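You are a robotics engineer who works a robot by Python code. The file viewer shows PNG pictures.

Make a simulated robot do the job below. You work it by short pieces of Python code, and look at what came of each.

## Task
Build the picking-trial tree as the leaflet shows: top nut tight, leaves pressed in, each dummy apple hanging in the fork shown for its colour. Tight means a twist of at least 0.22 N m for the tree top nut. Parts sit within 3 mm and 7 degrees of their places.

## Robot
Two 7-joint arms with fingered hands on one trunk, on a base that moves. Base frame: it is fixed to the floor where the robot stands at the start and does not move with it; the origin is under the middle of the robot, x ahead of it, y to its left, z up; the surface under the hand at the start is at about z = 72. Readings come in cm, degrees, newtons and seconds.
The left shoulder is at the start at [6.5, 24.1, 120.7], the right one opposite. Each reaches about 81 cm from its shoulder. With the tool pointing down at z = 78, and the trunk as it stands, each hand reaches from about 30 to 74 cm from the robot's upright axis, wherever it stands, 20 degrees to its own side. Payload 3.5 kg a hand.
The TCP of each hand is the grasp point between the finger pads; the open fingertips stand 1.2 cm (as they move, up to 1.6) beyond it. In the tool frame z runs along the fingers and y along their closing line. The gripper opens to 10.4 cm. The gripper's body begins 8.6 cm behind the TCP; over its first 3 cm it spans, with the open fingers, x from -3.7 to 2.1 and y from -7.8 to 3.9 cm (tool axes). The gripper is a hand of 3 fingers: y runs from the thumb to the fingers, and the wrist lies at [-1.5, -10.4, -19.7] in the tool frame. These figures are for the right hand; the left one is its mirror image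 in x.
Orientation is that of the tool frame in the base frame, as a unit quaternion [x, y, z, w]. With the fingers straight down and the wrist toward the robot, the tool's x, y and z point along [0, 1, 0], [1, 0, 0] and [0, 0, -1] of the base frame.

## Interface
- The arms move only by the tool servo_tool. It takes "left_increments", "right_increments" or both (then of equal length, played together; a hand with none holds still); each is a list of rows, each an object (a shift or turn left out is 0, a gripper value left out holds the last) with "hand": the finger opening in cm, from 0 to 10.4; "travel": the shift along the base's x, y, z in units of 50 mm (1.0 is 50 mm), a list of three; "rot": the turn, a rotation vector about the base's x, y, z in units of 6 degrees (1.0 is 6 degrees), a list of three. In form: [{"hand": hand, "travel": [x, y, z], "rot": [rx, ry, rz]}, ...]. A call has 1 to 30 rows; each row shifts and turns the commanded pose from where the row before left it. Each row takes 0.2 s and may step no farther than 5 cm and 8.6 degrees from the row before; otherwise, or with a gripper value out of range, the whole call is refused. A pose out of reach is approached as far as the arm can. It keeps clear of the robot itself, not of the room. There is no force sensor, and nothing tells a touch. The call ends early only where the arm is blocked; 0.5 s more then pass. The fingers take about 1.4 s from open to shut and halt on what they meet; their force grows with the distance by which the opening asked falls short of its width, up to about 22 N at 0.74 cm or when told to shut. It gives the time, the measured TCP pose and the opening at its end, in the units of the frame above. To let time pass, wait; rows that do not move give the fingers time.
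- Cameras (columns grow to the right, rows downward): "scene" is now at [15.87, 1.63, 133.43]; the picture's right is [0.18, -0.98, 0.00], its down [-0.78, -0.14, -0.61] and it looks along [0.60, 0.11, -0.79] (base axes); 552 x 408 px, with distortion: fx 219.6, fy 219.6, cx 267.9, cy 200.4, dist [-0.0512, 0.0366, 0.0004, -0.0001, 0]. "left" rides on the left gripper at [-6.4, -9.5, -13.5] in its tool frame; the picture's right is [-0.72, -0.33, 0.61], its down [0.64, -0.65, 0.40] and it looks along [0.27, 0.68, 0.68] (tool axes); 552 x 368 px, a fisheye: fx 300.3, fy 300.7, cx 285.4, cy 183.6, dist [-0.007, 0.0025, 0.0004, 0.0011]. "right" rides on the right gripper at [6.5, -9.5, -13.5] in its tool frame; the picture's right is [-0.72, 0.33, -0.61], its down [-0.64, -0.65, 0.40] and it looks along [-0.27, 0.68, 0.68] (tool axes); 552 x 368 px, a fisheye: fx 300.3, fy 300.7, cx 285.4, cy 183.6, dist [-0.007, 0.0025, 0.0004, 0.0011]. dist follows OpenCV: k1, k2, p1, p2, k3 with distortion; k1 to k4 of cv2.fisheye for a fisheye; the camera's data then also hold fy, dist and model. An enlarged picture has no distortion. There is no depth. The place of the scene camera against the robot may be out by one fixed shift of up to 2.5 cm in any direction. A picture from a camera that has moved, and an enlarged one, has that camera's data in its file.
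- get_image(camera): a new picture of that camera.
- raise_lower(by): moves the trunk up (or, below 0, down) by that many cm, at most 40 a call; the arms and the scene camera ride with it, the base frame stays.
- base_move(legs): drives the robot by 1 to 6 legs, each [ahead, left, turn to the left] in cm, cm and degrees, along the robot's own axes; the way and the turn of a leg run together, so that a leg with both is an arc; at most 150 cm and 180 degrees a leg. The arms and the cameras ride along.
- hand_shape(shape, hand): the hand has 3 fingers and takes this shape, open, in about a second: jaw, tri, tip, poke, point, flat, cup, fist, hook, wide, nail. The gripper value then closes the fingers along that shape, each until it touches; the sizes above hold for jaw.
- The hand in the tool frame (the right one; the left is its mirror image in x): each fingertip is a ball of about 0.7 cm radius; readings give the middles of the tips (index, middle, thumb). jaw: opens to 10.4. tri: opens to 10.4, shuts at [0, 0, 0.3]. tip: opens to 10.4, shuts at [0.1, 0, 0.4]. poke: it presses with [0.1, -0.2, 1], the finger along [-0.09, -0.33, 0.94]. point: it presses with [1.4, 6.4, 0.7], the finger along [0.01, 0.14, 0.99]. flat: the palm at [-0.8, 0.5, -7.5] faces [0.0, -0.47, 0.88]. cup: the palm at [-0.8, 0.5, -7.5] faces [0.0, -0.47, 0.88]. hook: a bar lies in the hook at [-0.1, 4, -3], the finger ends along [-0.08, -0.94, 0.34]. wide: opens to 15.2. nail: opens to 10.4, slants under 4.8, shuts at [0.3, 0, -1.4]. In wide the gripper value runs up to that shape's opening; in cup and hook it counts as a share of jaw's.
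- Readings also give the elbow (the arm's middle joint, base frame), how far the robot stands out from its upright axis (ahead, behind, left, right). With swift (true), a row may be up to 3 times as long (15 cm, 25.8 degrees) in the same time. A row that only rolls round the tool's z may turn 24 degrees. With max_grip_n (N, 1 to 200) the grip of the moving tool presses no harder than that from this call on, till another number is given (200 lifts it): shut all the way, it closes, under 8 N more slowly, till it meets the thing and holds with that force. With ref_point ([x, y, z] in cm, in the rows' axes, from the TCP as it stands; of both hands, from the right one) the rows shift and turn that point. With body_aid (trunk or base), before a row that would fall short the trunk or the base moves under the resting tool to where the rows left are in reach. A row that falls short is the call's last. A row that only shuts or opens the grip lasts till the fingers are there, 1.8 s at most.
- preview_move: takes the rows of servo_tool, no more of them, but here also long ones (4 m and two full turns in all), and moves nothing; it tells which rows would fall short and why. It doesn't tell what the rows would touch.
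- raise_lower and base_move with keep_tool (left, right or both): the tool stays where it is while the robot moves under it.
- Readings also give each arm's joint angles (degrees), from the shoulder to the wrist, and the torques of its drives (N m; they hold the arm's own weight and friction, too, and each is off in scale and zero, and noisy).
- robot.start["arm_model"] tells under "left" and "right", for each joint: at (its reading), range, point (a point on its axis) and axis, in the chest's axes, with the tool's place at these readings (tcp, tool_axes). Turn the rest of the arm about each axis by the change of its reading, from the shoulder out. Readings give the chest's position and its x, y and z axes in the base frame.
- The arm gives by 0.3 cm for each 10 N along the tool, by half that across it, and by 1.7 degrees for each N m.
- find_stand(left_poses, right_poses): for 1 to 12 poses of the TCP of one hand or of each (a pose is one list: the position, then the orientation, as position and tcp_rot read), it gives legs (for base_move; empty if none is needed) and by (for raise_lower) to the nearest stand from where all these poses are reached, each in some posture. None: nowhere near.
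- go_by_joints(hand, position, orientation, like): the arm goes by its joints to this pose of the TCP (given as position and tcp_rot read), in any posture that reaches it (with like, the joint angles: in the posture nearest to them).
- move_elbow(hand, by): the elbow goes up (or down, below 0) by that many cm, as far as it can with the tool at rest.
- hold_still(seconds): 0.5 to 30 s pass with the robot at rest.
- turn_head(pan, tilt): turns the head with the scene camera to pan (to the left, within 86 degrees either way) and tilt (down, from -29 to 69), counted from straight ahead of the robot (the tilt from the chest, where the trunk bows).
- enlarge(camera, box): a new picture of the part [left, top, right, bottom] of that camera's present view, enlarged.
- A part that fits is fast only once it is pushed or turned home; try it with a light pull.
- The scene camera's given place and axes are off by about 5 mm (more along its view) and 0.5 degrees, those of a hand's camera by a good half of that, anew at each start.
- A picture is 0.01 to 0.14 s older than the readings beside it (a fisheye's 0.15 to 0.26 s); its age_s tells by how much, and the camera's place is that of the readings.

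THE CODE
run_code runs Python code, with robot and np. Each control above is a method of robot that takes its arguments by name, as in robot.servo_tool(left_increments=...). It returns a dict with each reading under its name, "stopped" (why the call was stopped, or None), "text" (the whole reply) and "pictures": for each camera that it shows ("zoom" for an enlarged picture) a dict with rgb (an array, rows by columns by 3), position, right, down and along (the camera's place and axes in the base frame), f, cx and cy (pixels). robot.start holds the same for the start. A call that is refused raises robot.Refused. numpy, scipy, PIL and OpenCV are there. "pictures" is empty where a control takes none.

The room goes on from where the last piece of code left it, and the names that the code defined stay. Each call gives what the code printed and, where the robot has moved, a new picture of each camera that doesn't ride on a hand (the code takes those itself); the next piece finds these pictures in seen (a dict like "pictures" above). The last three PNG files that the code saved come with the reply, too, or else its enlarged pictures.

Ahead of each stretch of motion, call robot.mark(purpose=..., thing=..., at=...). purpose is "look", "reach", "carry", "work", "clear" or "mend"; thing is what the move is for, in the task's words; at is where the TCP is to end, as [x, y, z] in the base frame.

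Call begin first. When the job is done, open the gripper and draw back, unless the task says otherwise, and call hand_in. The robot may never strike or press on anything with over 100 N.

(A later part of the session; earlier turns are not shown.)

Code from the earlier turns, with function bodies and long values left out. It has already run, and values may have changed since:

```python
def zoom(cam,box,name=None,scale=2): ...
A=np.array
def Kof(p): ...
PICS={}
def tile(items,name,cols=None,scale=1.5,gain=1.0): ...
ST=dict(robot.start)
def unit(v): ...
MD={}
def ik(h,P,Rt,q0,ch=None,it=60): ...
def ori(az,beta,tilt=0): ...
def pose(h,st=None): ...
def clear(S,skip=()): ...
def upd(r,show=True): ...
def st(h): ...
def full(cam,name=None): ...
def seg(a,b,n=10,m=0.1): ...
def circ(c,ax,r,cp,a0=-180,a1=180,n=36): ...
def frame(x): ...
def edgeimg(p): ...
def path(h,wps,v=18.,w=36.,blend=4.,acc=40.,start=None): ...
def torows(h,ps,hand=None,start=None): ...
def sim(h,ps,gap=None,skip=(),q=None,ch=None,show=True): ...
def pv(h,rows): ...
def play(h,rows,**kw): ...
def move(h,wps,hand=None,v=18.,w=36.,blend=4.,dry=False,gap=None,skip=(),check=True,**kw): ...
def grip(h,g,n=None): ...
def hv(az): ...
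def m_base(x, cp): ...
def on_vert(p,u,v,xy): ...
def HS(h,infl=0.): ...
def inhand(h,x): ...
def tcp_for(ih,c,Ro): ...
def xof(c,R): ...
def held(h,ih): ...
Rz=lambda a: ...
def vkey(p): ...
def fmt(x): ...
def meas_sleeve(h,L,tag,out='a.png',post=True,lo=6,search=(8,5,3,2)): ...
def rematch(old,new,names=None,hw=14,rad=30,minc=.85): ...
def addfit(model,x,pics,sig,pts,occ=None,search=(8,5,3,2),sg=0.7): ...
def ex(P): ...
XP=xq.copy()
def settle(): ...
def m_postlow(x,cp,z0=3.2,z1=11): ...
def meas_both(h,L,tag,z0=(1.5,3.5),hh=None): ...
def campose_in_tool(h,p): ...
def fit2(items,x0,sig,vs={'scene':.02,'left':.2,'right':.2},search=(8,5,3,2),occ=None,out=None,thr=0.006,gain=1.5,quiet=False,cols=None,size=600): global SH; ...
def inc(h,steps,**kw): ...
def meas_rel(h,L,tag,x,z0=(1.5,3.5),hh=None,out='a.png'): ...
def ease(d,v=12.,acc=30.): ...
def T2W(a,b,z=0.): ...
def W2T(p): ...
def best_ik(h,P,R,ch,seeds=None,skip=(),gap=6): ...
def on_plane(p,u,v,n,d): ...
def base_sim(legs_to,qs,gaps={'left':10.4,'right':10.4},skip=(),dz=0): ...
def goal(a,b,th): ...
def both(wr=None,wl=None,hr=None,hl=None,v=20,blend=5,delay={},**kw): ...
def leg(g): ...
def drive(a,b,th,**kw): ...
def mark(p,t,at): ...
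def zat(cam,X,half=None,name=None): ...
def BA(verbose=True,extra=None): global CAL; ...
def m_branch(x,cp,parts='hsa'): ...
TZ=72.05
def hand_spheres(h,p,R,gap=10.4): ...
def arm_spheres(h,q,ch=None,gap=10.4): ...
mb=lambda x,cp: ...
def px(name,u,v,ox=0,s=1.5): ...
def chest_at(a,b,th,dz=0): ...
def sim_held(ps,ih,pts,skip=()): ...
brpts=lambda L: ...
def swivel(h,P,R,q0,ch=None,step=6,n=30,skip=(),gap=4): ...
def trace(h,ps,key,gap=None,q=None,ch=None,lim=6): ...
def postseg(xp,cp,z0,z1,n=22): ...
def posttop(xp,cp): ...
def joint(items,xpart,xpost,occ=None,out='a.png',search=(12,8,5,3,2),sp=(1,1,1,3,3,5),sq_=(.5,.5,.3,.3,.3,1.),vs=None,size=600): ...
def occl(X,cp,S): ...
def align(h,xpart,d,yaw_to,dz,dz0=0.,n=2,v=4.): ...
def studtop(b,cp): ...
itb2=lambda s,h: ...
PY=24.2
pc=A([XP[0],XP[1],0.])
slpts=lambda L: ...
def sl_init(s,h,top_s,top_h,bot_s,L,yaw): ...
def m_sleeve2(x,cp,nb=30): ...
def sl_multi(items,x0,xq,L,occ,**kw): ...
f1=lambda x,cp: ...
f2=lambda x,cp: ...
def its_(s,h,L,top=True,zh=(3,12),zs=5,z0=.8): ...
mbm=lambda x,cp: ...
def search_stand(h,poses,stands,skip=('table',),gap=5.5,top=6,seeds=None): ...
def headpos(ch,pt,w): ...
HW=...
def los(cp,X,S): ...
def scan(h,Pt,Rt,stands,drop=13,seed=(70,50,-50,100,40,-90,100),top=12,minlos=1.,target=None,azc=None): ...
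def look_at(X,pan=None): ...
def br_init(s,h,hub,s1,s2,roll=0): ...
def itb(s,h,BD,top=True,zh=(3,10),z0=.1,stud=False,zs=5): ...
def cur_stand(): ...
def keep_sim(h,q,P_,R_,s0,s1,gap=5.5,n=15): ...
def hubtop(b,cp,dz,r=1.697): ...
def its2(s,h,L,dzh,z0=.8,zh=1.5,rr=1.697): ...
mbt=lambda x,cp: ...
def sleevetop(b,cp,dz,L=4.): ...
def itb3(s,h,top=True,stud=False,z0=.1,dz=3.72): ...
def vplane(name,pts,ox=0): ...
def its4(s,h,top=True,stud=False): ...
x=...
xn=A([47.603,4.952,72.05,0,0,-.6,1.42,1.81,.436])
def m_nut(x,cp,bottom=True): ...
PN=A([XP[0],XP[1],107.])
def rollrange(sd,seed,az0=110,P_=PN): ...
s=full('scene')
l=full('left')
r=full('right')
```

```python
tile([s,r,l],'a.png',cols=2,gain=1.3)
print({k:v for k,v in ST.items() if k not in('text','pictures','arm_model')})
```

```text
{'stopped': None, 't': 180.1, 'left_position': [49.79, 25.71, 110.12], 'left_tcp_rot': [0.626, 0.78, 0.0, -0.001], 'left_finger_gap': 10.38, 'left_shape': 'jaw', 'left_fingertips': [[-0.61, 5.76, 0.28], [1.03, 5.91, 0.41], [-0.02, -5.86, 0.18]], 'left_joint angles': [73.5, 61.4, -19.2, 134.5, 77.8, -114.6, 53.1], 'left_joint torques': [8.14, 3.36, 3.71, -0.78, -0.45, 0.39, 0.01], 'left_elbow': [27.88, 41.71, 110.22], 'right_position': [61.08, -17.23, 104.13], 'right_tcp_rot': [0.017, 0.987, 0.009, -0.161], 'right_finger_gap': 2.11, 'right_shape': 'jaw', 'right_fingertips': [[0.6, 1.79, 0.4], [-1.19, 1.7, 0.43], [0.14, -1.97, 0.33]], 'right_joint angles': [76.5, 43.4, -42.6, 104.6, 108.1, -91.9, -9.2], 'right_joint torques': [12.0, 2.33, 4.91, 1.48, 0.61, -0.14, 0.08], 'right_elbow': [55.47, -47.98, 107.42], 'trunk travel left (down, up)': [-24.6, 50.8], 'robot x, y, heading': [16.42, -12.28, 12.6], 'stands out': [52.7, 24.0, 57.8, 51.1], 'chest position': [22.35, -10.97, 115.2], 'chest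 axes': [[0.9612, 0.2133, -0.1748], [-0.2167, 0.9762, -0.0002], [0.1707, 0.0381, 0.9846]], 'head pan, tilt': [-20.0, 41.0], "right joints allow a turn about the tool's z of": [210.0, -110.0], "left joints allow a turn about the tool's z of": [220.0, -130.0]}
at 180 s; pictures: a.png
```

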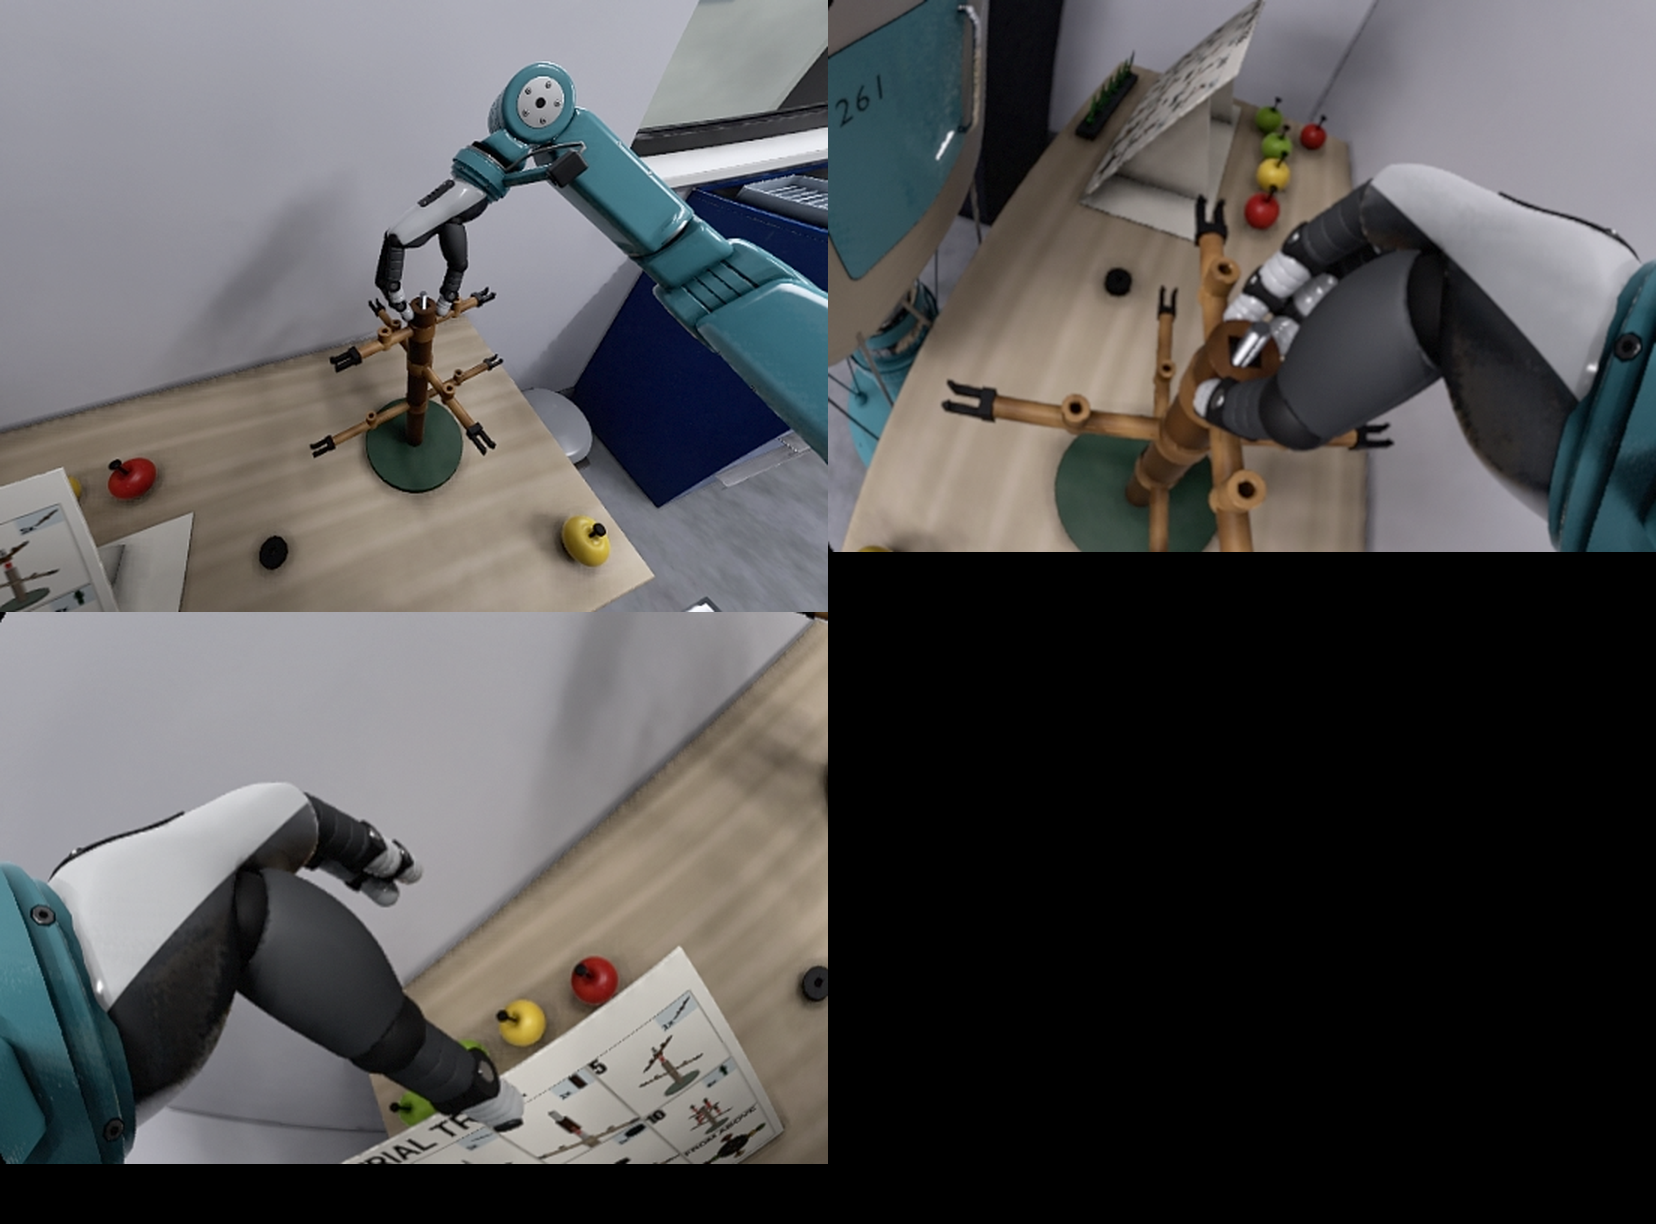

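```python
print(list(PICS.keys()))
import os; print([f for f in os.listdir('.') if f.endswith('.png')])
p1=zoom('left',[430,290,530,368]); p2=zoom('left',[360,290,460,368])
tile([p1,p2],'a.png',gain=1.2)
print(p1['rgb'].shape)
```

```text
['s_slL', 'r_slL', 's_hub', 'r_hub', 'l_nut', 'l_top', 's_top', 'r_top', 'l_leaf', 's_leaf', 's_post1', 's_far1', 'r2_sl', 'r2_hub', 's_g1', 'r_g1', 's_base1', 'r_far1', 's_post2', 'r_rack', 'r_lf', 's_g2', 'r_g2', 's_i1', 'r_i1', 'r3_hub', 'r3_app', 'r3_tiny', 'r3_top', 's_i1b', 's_i2', 'h_i2', 's_p', 'h_p', 'h_p2', 'r4_hub', 'r4_lf', 'r4_top', 's4_top', 's_i3', 'h_i3', 's_i4', 'h_i4', 's_d', 'h_d', 's5_hub', 'r5_hub', 's5_post', 'l5_app', 'r5_app', 's5_mid', 's5_top', 's5_base', 's6', 'r6', 's7', 'r7', 's8_far', 's8_tiny', 's9', 'r9', 's10', 'r10', 'r10b', 's11_mid', 'r12', 's13', 'r13', 's14', 's14b', 'r15', 's16', 'r16', 'r17', 's18', 'r18', 's19', 'r19', 'r19w', 's19w', 'r20', 's21', 'r21', 's22']
['s10.png', 'T.png', 'S.png', 'r.png', 'a.png', 'M.png', 'c.png', 'l.png', 'r10.png', 'b.png']
(552, 552, 3)
at 180 s; pictures: a.png
```

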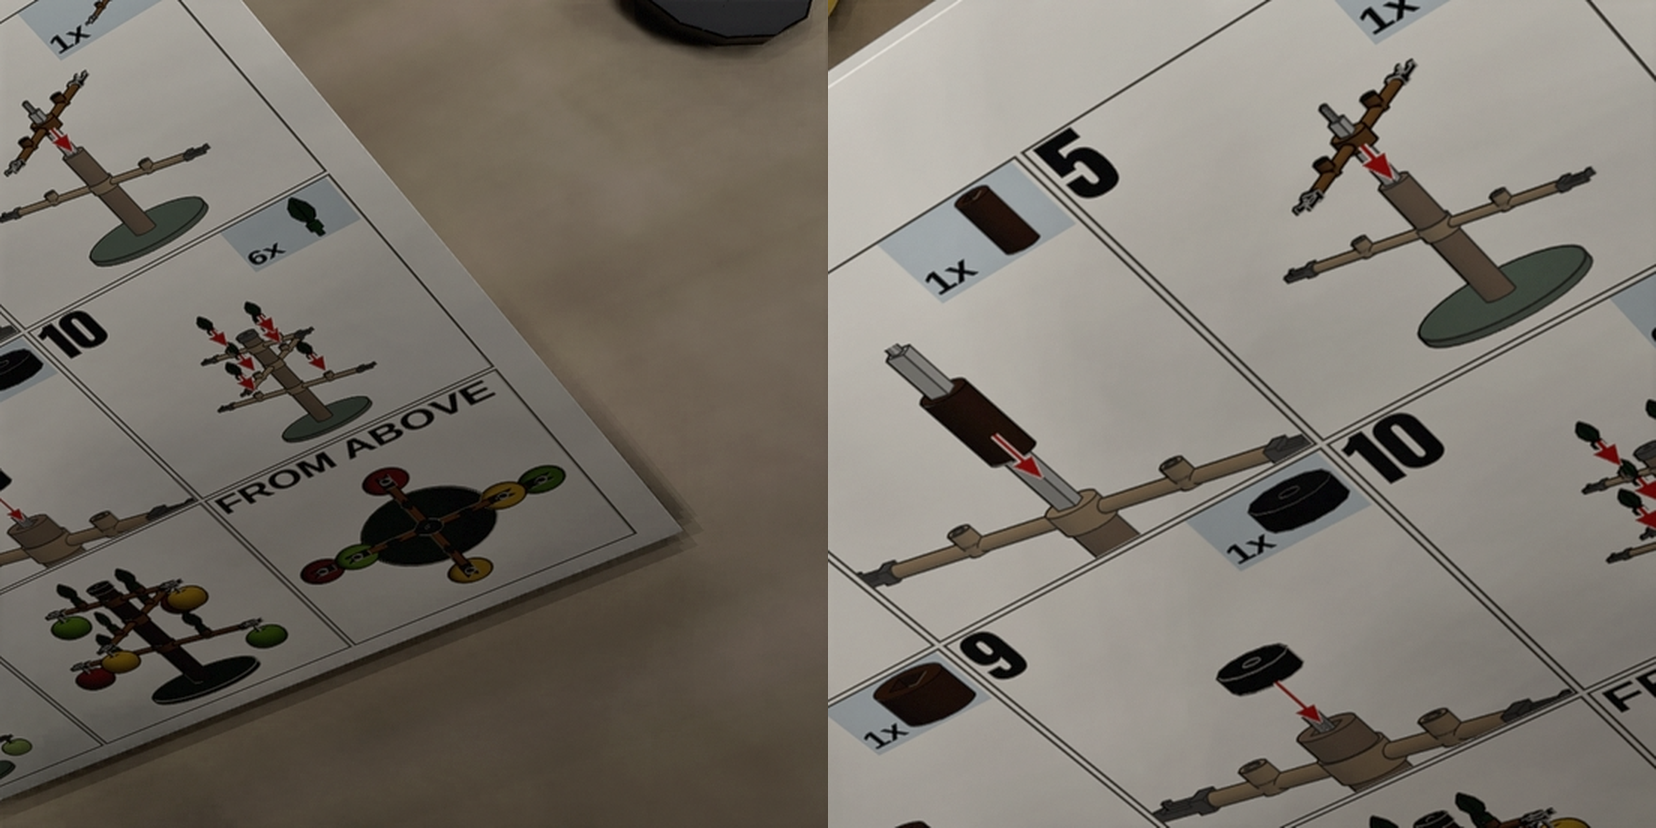

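```python
p1=zoom('left',[448,305,480,337]); p2=zoom('left',[462,328,502,368]); p3=zoom('left',[432,336,468,368])
tile([p1,p2,p3],'a.png',gain=2.0,cols=2,scale=1.6)
```

```text
at 180 s; pictures: a.png
```

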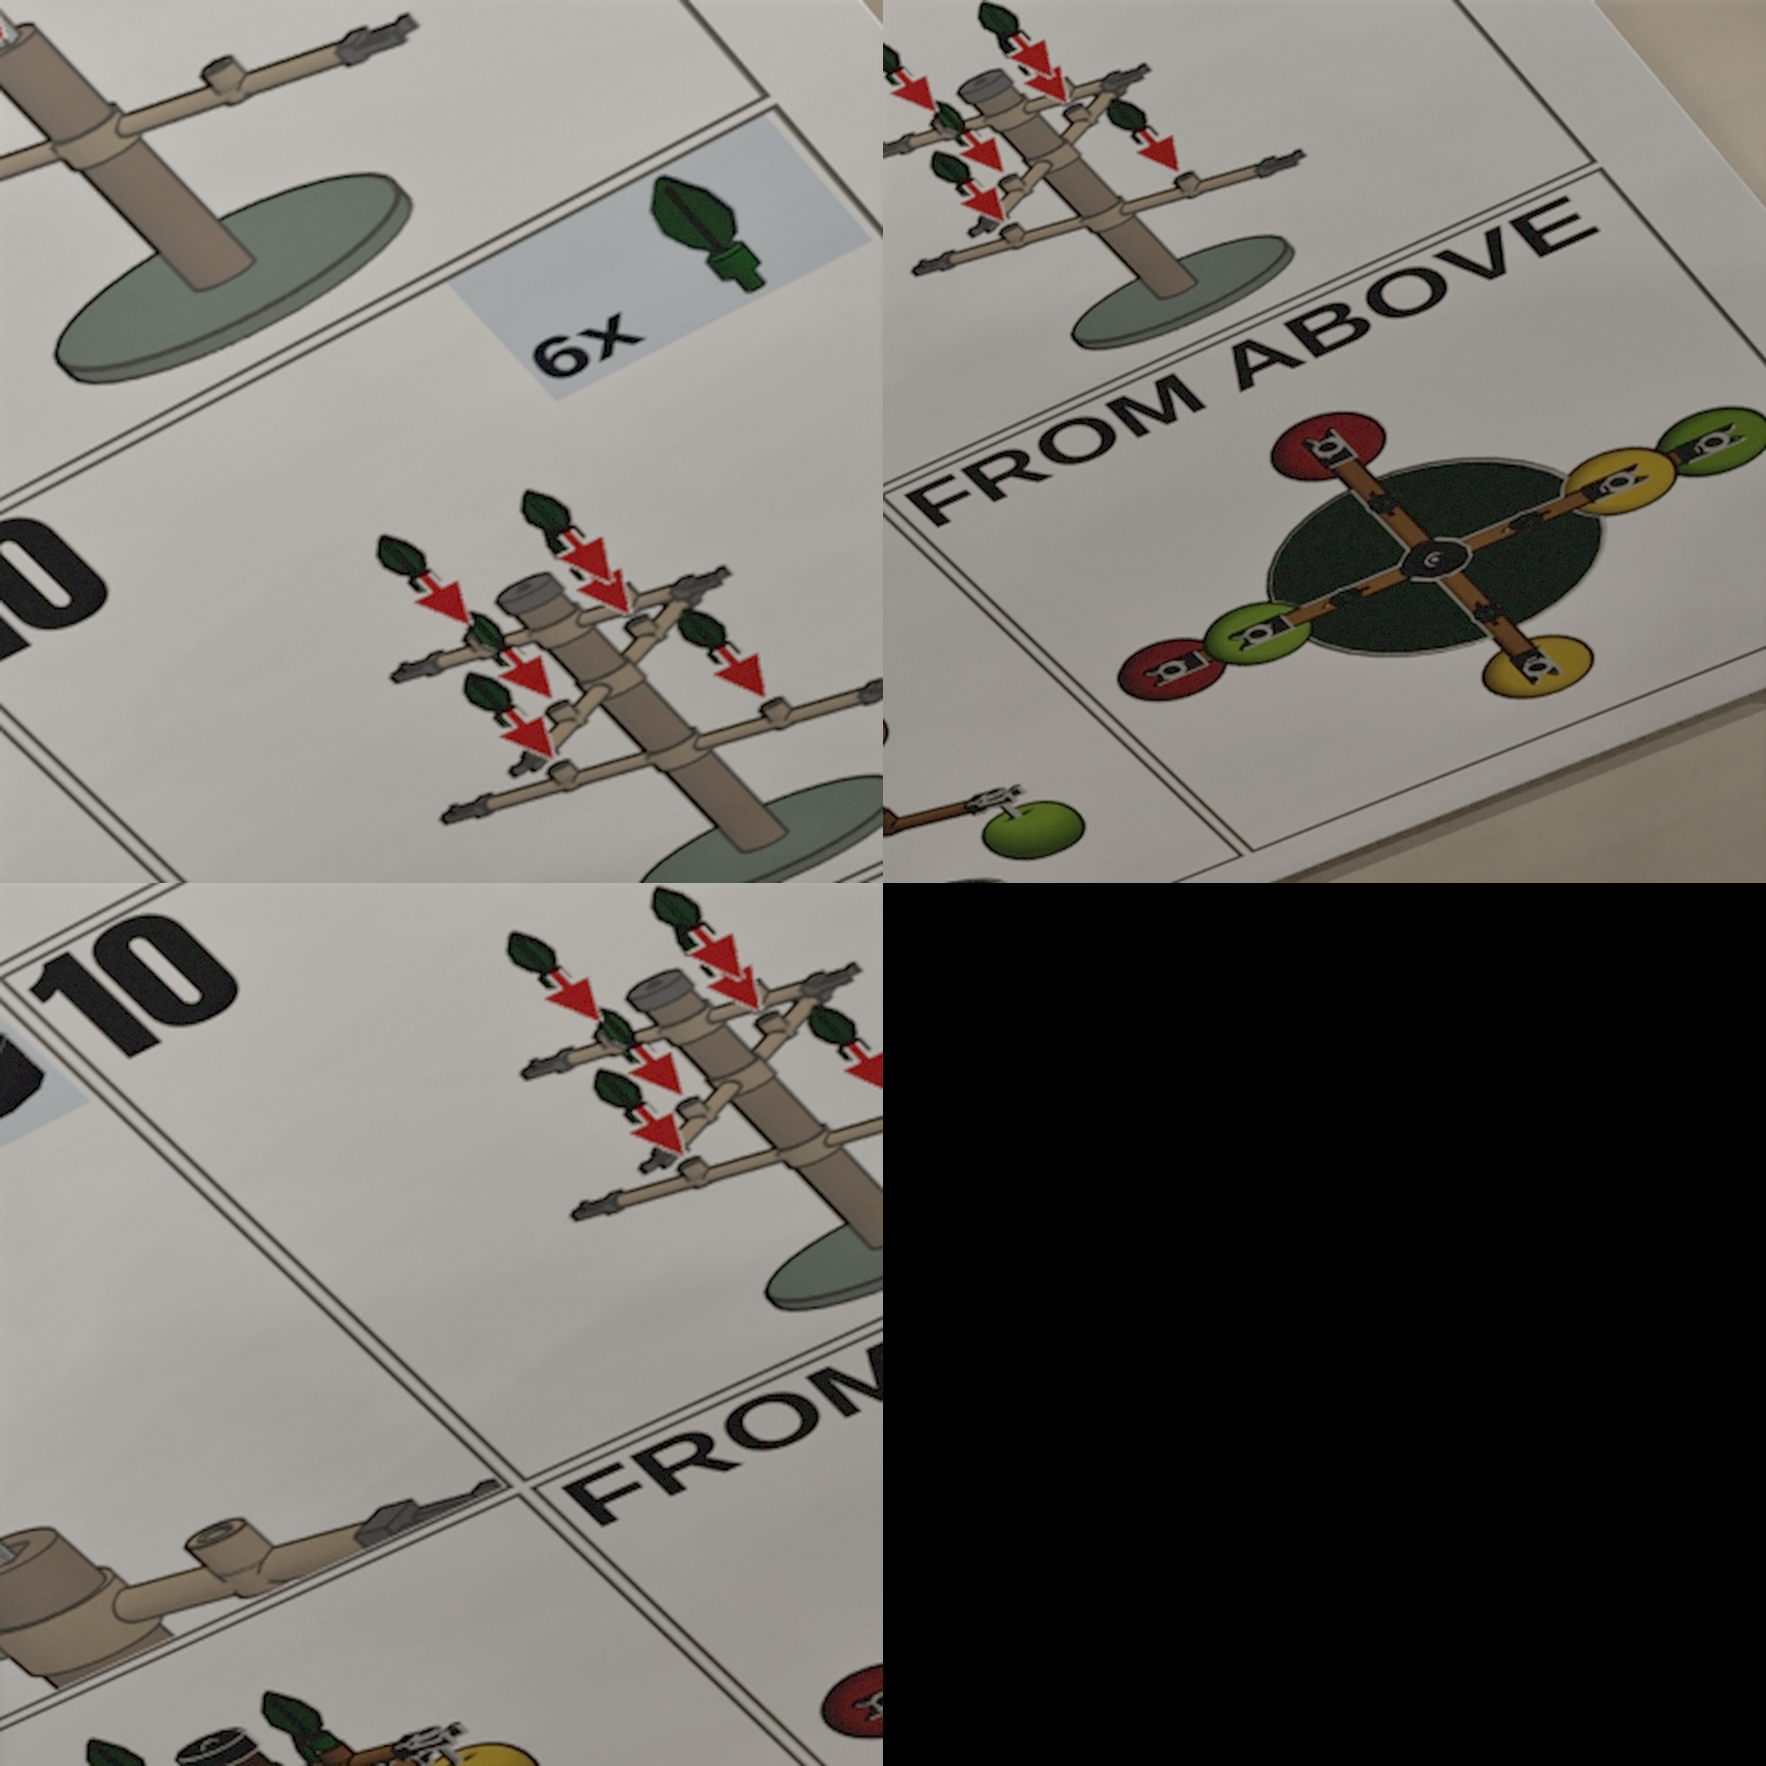

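```python
p1=zoom('left',[477,343,497,363]); p2=zoom('left',[445,352,461,368])
tile([p1,p2],'a.png',gain=2.8,cols=2,scale=1.7)
```

```text
at 180 s; pictures: a.png
```

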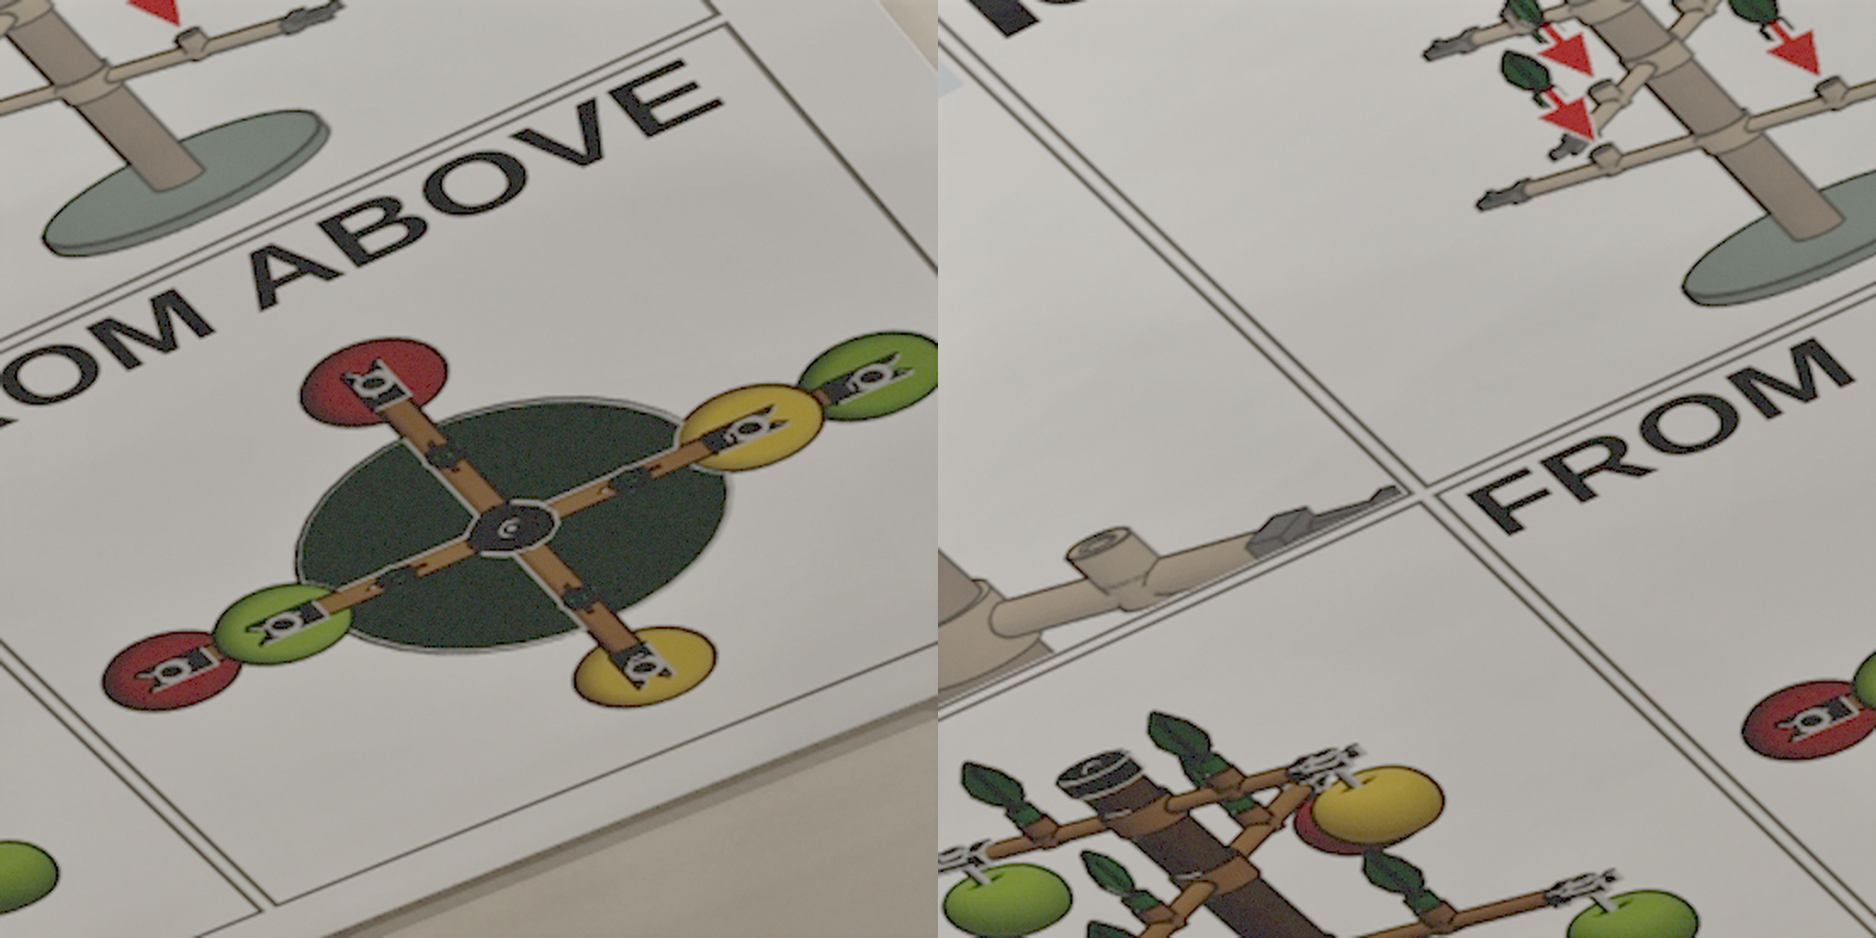

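```python
print(xn, XP, pc, PY, TZ)
p0,R0=pose('right')
for az in (105,135,165):
    Rn=ori(az,90); Pn=A([xn[0],xn[1],TZ+1.3])-Rn@A([-.2,-.1,0])
    print(az,Pn)
    wps=[(p0+[0,0,6],R0),(A([51,-1,110]),ori((az+178)/2,82)),(Pn+[-1,0,20],Rn),(Pn+[0,0,4],Rn)]
    move('right',wps,gap=5.5,dry=True,skip=('post','slM'))
    sim('right',path('right',[(Pn,Rn)],start=(Pn+[0,0,15],Rn)),gap=5.5)
```

```text
[47.6   4.95 72.05  0.    0.   -0.6   1.42  1.81  0.44] [ 61.15 -17.08 104.     0.     0.    24.2    1.18   2.44   0.39] [ 61.15 -17.08   0.  ] 24.2 72.05
105 [47.65  5.17 73.35]
sim err 0.01 margin 6 q [  83.  -11. -114.  104.   36.  -95.  122.] {'table': 4.1, 'brM': 2.6, 'brT': 0.6}
PREVIEW 19 every row is in reach
sim err 0.01 margin 1 q [  68.   -7. -109.   99.   21.  -96.  111.] {'table': 0.1, 'post': 0.7, 'brL': 5.9, 'slM': 0.5, 'brM': -3.9, 'brT': 0.5}
135 [47.53  5.16 73.35]
sim err 0.01 margin 17 q [  77.    2. -108.  112.   24.  -80.   88.] {'table': 4.1, 'brL': 5.9, 'brM': -0.8, 'brT': 0.8}
PREVIEW 19 every row is in reach
sim err 0.01 margin 15 q [ 58.   6. -97. 106.  11. -80.  73.] {'table': 0.1, 'post': 4.3, 'brL': 5.3, 'slM': 3.6, 'brM': -5.5, 'brT': 3.0}
165 [47.44  5.1  73.35]
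sim err 0.01 margin 20 q [ 68.  12. -96. 111.  31. -62.  44.] {'table': 4.1, 'brL': 3.7, 'brM': -3.3, 'brT': 1.0}
PREVIEW 19 every row is in reach
sim err 0.02 margin 24 q [ 55.  12. -89. 106.  26. -61.  33.] {'table': 0.1, 'post': 4.2, 'brL': 2.4, 'slM': 3.5, 'brM': -5.1, 'brT': 3.7}
at 180 s; pictures: scene
```

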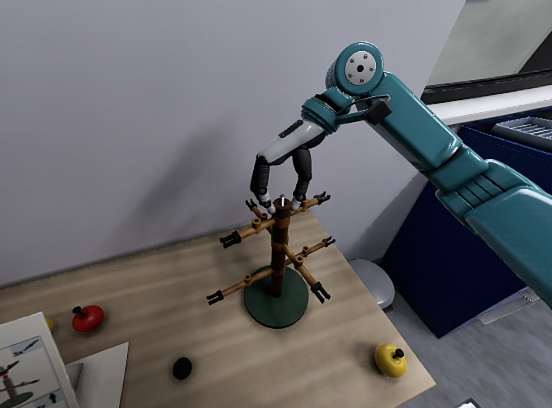

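```python
print(cur_stand())
a0,b0,th0,_=cur_stand()
for dz in (2,8,12,16):
    ch=chest_at(a0,b0,th0,dz)
    for az in (105,135,165):
        Rn=ori(az,90); Pn=A([xn[0],xn[1],TZ+1.3])-Rn@A([-.2,-.1,0])
        out=[]
        for t in swivel('right',Pn,Rn,A([58,6,-97,106,11,-80,73.]),ch,step=12,n=6):
            c=clear(arm_spheres('right',t[0],ch,5.5)[28:],('table',)); out.append((t[2].round(0).tolist(),round(t[1]),min(c.values()),min(c,key=c.get)))
        print(dz,az,out)
```

```text
[ 13.49 -15.44   0.54  -5.77]
2 105 [([24.0, -23.0, 95.0], 4, 6.1, 'brL'), ([29.0, -26.0, 94.0], 11, 6.1, 'brL'), ([34.0, -27.0, 94.0], 16, 6.1, 'brL'), ([39.0, -27.0, 96.0], 18, 4.0, 'brM'), ([43.0, -26.0, 99.0], 19, 0.7, 'brM'), ([47.0, -24.0, 102.0], 16, 0.4, 'brM'), ([49.0, -21.0, 106.0], 11, 3.5, 'brM'), ([49.0, -18.0, 110.0], 4, 5.6, 'post')]
2 135 [([23.0, -24.0, 95.0], 5, 5.3, 'brL'), ([28.0, -28.0, 93.0], 14, 5.3, 'brL'), ([33.0, -30.0, 93.0], 21, 5.3, 'brL'), ([38.0, -31.0, 95.0], 26, 3.9, 'brM'), ([43.0, -31.0, 97.0], 28, 0.6, 'brM'), ([47.0, -29.0, 101.0], 27, -1.1, 'brM'), ([50.0, -27.0, 105.0], 23, 0.5, 'brM'), ([52.0, -24.0, 109.0], 17, 3.8, 'brM'), ([52.0, -19.0, 113.0], 7, 4.7, 'brT')]
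2 165 [([30.0, -28.0, 93.0], 15, 2.4, 'brL'), ([35.0, -31.0, 94.0], 23, 2.4, 'brL'), ([40.0, -33.0, 95.0], 29, 1.0, 'brM'), ([44.0, -33.0, 98.0], 32, -1.6, 'brM'), ([48.0, -32.0, 101.0], 32, -2.5, 'brM'), ([51.0, -30.0, 105.0], 30, -1.1, 'brM'), ([53.0, -28.0, 108.0], 25, 1.1, 'brM'), ([54.0, -25.0, 112.0], 15, 2.4, 'brL'), ([53.0, -22.0, 115.0], 5, 2.4, 'brL')]
8 105 [([25.0, -22.0, 102.0], 1, 6.1, 'brL'), ([28.0, -24.0, 101.0], 8, 6.1, 'brL'), ([32.0, -25.0, 101.0], 12, 6.1, 'brL'), ([36.0, -25.0, 102.0], 15, 6.1, 'brL'), ([40.0, -25.0, 104.0], 14, 6.1, 'brL'), ([43.0, -23.0, 107.0], 12, 6.1, 'brL'), ([44.0, -20.0, 110.0], 7, 6.1, 'brL'), ([44.0, -17.0, 113.0], 0, 6.1, 'brL')]
8 135 [([24.0, -24.0, 101.0], 3, 5.3, 'brL'), ([27.0, -27.0, 100.0], 12, 5.3, 'brL'), ([32.0, -29.0, 100.0], 18, 5.3, 'brL'), ([36.0, -30.0, 101.0], 22, 5.3, 'brL'), ([40.0, -29.0, 103.0], 24, 3.8, 'brM'), ([44.0, -28.0, 106.0], 23, 3.1, 'brM'), ([46.0, -26.0, 109.0], 19, 4.2, 'brM'), ([48.0, -23.0, 112.0], 13, 5.3, 'brL')]
8 165 [([31.0, -28.0, 100.0], 15, 2.4, 'brL'), ([35.0, -30.0, 100.0], 21, 2.5, 'brL'), ([39.0, -31.0, 102.0], 26, 2.2, 'brM'), ([42.0, -31.0, 104.0], 27, 1.0, 'brM'), ([45.0, -30.0, 107.0], 27, 1.1, 'brM'), ([48.0, -28.0, 109.0], 24, 2.2, 'brM'), ([49.0, -26.0, 112.0], 20, 2.4, 'brL'), ([49.0, -24.0, 114.0], 10, 2.4, 'brL'), ([49.0, -21.0, 116.0], 1, 2.4, 'brL')]
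12 105 [([29.0, -22.0, 106.0], 3, 6.1, 'brL'), ([31.0, -23.0, 106.0], 7, 6.1, 'brL'), ([34.0, -23.0, 107.0], 9, 6.1, 'brL'), ([37.0, -22.0, 109.0], 9, 6.1, 'brL'), ([39.0, -21.0, 110.0], 7, 6.1, 'brL'), ([40.0, -19.0, 112.0], 3, 6.1, 'brL')]
12 135 [([25.0, -23.0, 105.0], 1, 5.3, 'brL'), ([28.0, -25.0, 105.0], 8, 5.3, 'brL'), ([31.0, -27.0, 105.0], 14, 5.3, 'brL'), ([35.0, -27.0, 106.0], 18, 5.3, 'brL'), ([38.0, -27.0, 107.0], 19, 5.3, 'brL'), ([41.0, -26.0, 109.0], 18, 5.3, 'brL'), ([43.0, -24.0, 112.0], 14, 5.3, 'brL'), ([44.0, -22.0, 114.0], 9, 5.3, 'brL')]
12 165 [([32.0, -27.0, 105.0], 14, 2.5, 'brL'), ([35.0, -28.0, 106.0], 18, 2.4, 'brL'), ([38.0, -28.0, 107.0], 21, 2.4, 'brL'), ([41.0, -28.0, 109.0], 21, 2.4, 'brL'), ([43.0, -27.0, 111.0], 20, 2.4, 'brL'), ([44.0, -26.0, 112.0], 18, 2.4, 'brL'), ([45.0, -24.0, 114.0], 15, 2.4, 'brL'), ([45.0, -23.0, 115.0], 7, 2.4, 'brL')]
16 105 []
16 135 [([30.0, -22.0, 111.0], 3, 5.3, 'brL'), ([31.0, -23.0, 111.0], 6, 5.3, 'brL'), ([33.0, -23.0, 111.0], 9, 5.3, 'brL'), ([35.0, -23.0, 112.0], 10, 5.3, 'brL'), ([36.0, -23.0, 113.0], 9, 5.3, 'brL'), ([38.0, -22.0, 114.0], 7, 5.3, 'brL'), ([38.0, -20.0, 115.0], 3, 5.3, 'brL')]
16 165 [([39.0, -21.0, 115.0], 6, 2.4, 'brL'), ([39.0, -21.0, 115.0], 5, 2.4, 'brL'), ([39.0, -21.0, 115.0], 5, 2.4, 'brL'), ([39.0, -21.0, 115.0], 4, 2.4, 'brL'), ([39.0, -21.0, 115.0], 3, 2.4, 'brL'), ([39.0, -21.0, 115.0], 3, 2.5, 'brL'), ([39.0, -21.0, 115.0], 1, 2.5, 'brL')]
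at 180 s; pictures: none, as the robot has not moved
```

```python
p0,R0=pose('right')
mark('clear','very short sleeve',p0+[0,0,5])
grip('right',4.4,8)
inc('right',ease([0,0,5],10))
mark('reach','tree top nut',[47.5,5.2,73.4])
r=upd(robot.raise_lower(by=18,keep_tool='right')); print(r['text'][:300]); st('right'); st('left'); print(cur_stand(),ST['chest position'])
look_at([54,-7,84])
```

```text
gap 4.28 [[0.59, 2.93, 0.41], [-1.15, 2.82, 0.4], [-0.08, -2.98, 0.29]] p [ 61.07 -17.26 104.11]
right at [ 61.05 -17.19 109.28] gap 4.35 tq [12.81, 1.5, 5.3, 0.72, 0.37, 0.6, 0.02]
t: 186.1
left_position: [49.74, 25.67, 127.88]
left_tcp_rot: [0.626, 0.78, 0.0, -0.001]
left_finger_gap: 10.38
left_shape: jaw
left_fingertips: [[-0.61, 5.76, 0.28], [1.03, 5.91, 0.41], [-0.02, -5.86, 0.18]]
left_joint angles: [70.2, 58.7, -27.2, 126.2, 71.6, -110.8, 48.2]
left_joint torques: [9.75,
right p [ 61.19 -17.31 109.17] z [-0.32  0.02 -0.95] y [0.04 1.   0.01] gap 4.35 q [ 59.  41. -51.  93. 100. -82. -27.] elbow [ 50. -48. 121.] t 186.1
left p [ 49.74  25.67 127.88] z [-0.  0. -1.] y [ 0.98  0.22 -0.  ] gap 10.38 q [  70.   59.  -27.  126.   72. -111.   48.] elbow [ 25.  40. 129.] t 186.1
[ 13.49 -15.44   0.54  12.08] [17.9, -11.87, 133.05]
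head [-4.0, 63.0]
at 187 s; pictures: scene
```

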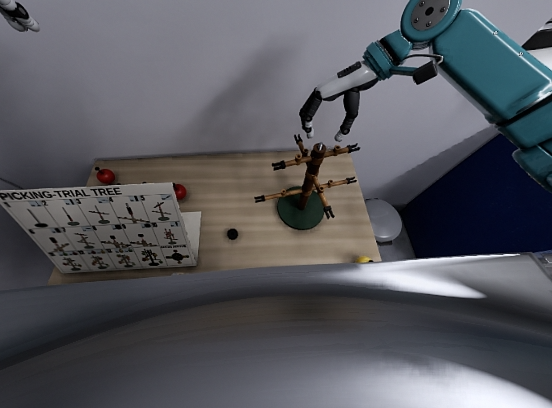

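```python
zat('scene',[47.6,4.95,73],30,'s23'); zat('scene',[61.1,-17.1,104],30,'s23t'); zat('right',[61.1,-17.1,104.5],60,'r23t')
x=fit2([('s23',m_nut)],xn,[1,1,0,0,0,10,0,0,0],out='b.png')
tile([PICS['s23'],PICS['s23t'],PICS['r23t']],'a.png',cols=2,gain=1.5)
az=135;Rn=ori(az,90); Pn=A([xn[0],xn[1],TZ+1.3])-Rn@A([-.2,-.1,0])
wps=[(A([50,1,108]),ori(150,84)),(Pn+[-.5,0,16],Rn),(Pn+[0,0,4],Rn)]
ps=path('right',wps); sim('right',ps,5.5,skip=('post','slM')); print(pv('right',torows('right',ps)))
```

```text
fit [47.487, 4.918, 72.05, 0.0, 0.0, -1.024, 1.42, 1.81, 0.436]
  sd [0.022, 0.021, 0.984] inl ['62/72'] {'scene': [0.0, 0.0, 0.0]}
sim err 0.02 margin 24 q [ 35.   1. -90.  71.  -0. -51.  64.] {'table': 4.1, 'brL': 5.9, 'brT': 4.5}
every row is in reach
at 187 s; pictures: scene, b.png, a.png
```

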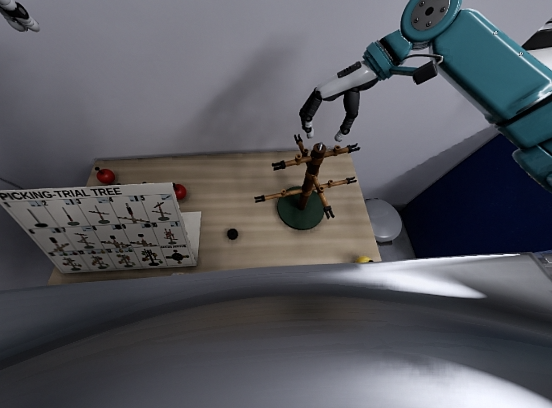

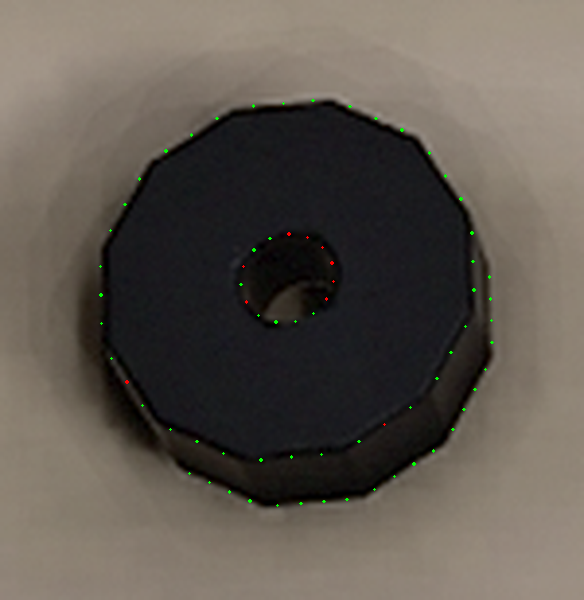

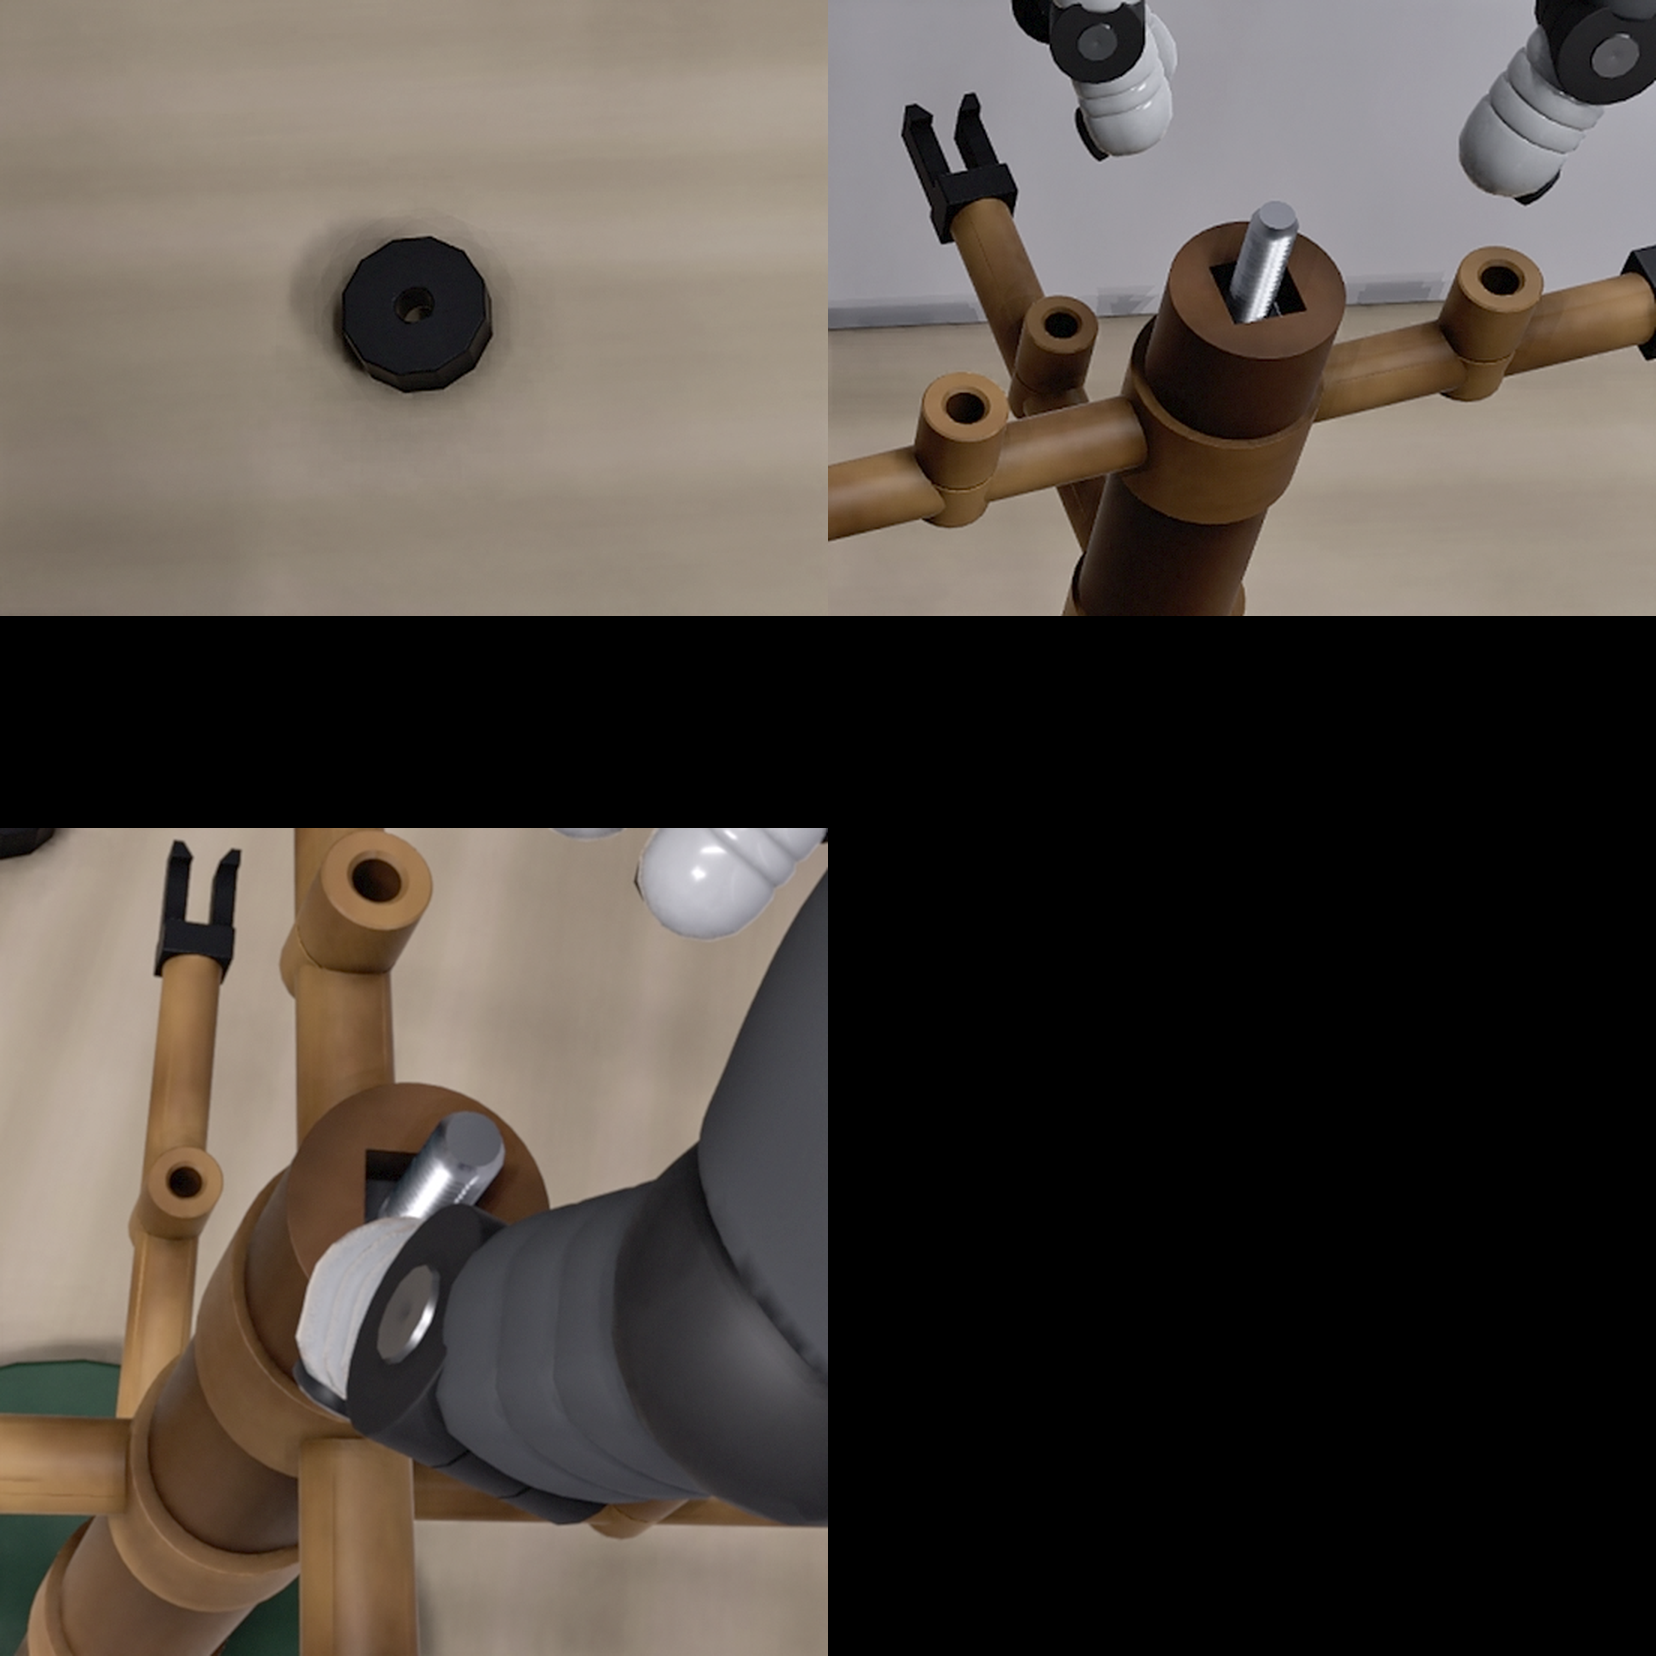

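```python
Rn=ori(135,90); Pn=A([47.55,4.93,TZ+1.3])-Rn@A([-.2,-.1,0])
wps=[(A([50,1,108]),ori(150,84)),(Pn+[-.5,0,16],Rn),(Pn+[0,0,3],Rn)]
move('right',wps,hand=5.4,gap=5.4,skip=('post','slM'),v=22)
settle()
zat('right',[47.55,4.93,73],50,'r24'); zat('scene',[47.55,4.93,74],30,'s24')
x=fit2([('r24',m_nut)],[47.55,4.93,*xn[2:]],[1,1,0,0,0,10,0,0,0],out='b.png',vs={'scene':.1,'right':.02})
tile([PICS['r24'],PICS['s24']],'a.png',gain=1.5)
```

```text
sim err 0.02 margin 23 q [ 35.   0. -91.  69.  -1. -49.  64.] {'table': 3.1, 'brL': 5.7, 'brT': 4.5}
right at [47.33  5.25 76.34] err [-0.15  0.11 -0.01] [-0.21  0.09  0.33] gap 5.25 q [ 34.  -0. -90.  68.  -1. -49.  63.] t 190.7
fit [47.477, 4.932, 72.05, 0.0, 0.0, -0.581, 1.42, 1.81, 0.436]
  sd [0.022, 0.02, 0.538] inl ['57/70'] {'right': [0.0, -0.0, -0.02]}
at 191 s; pictures: scene, b.png, a.png
```

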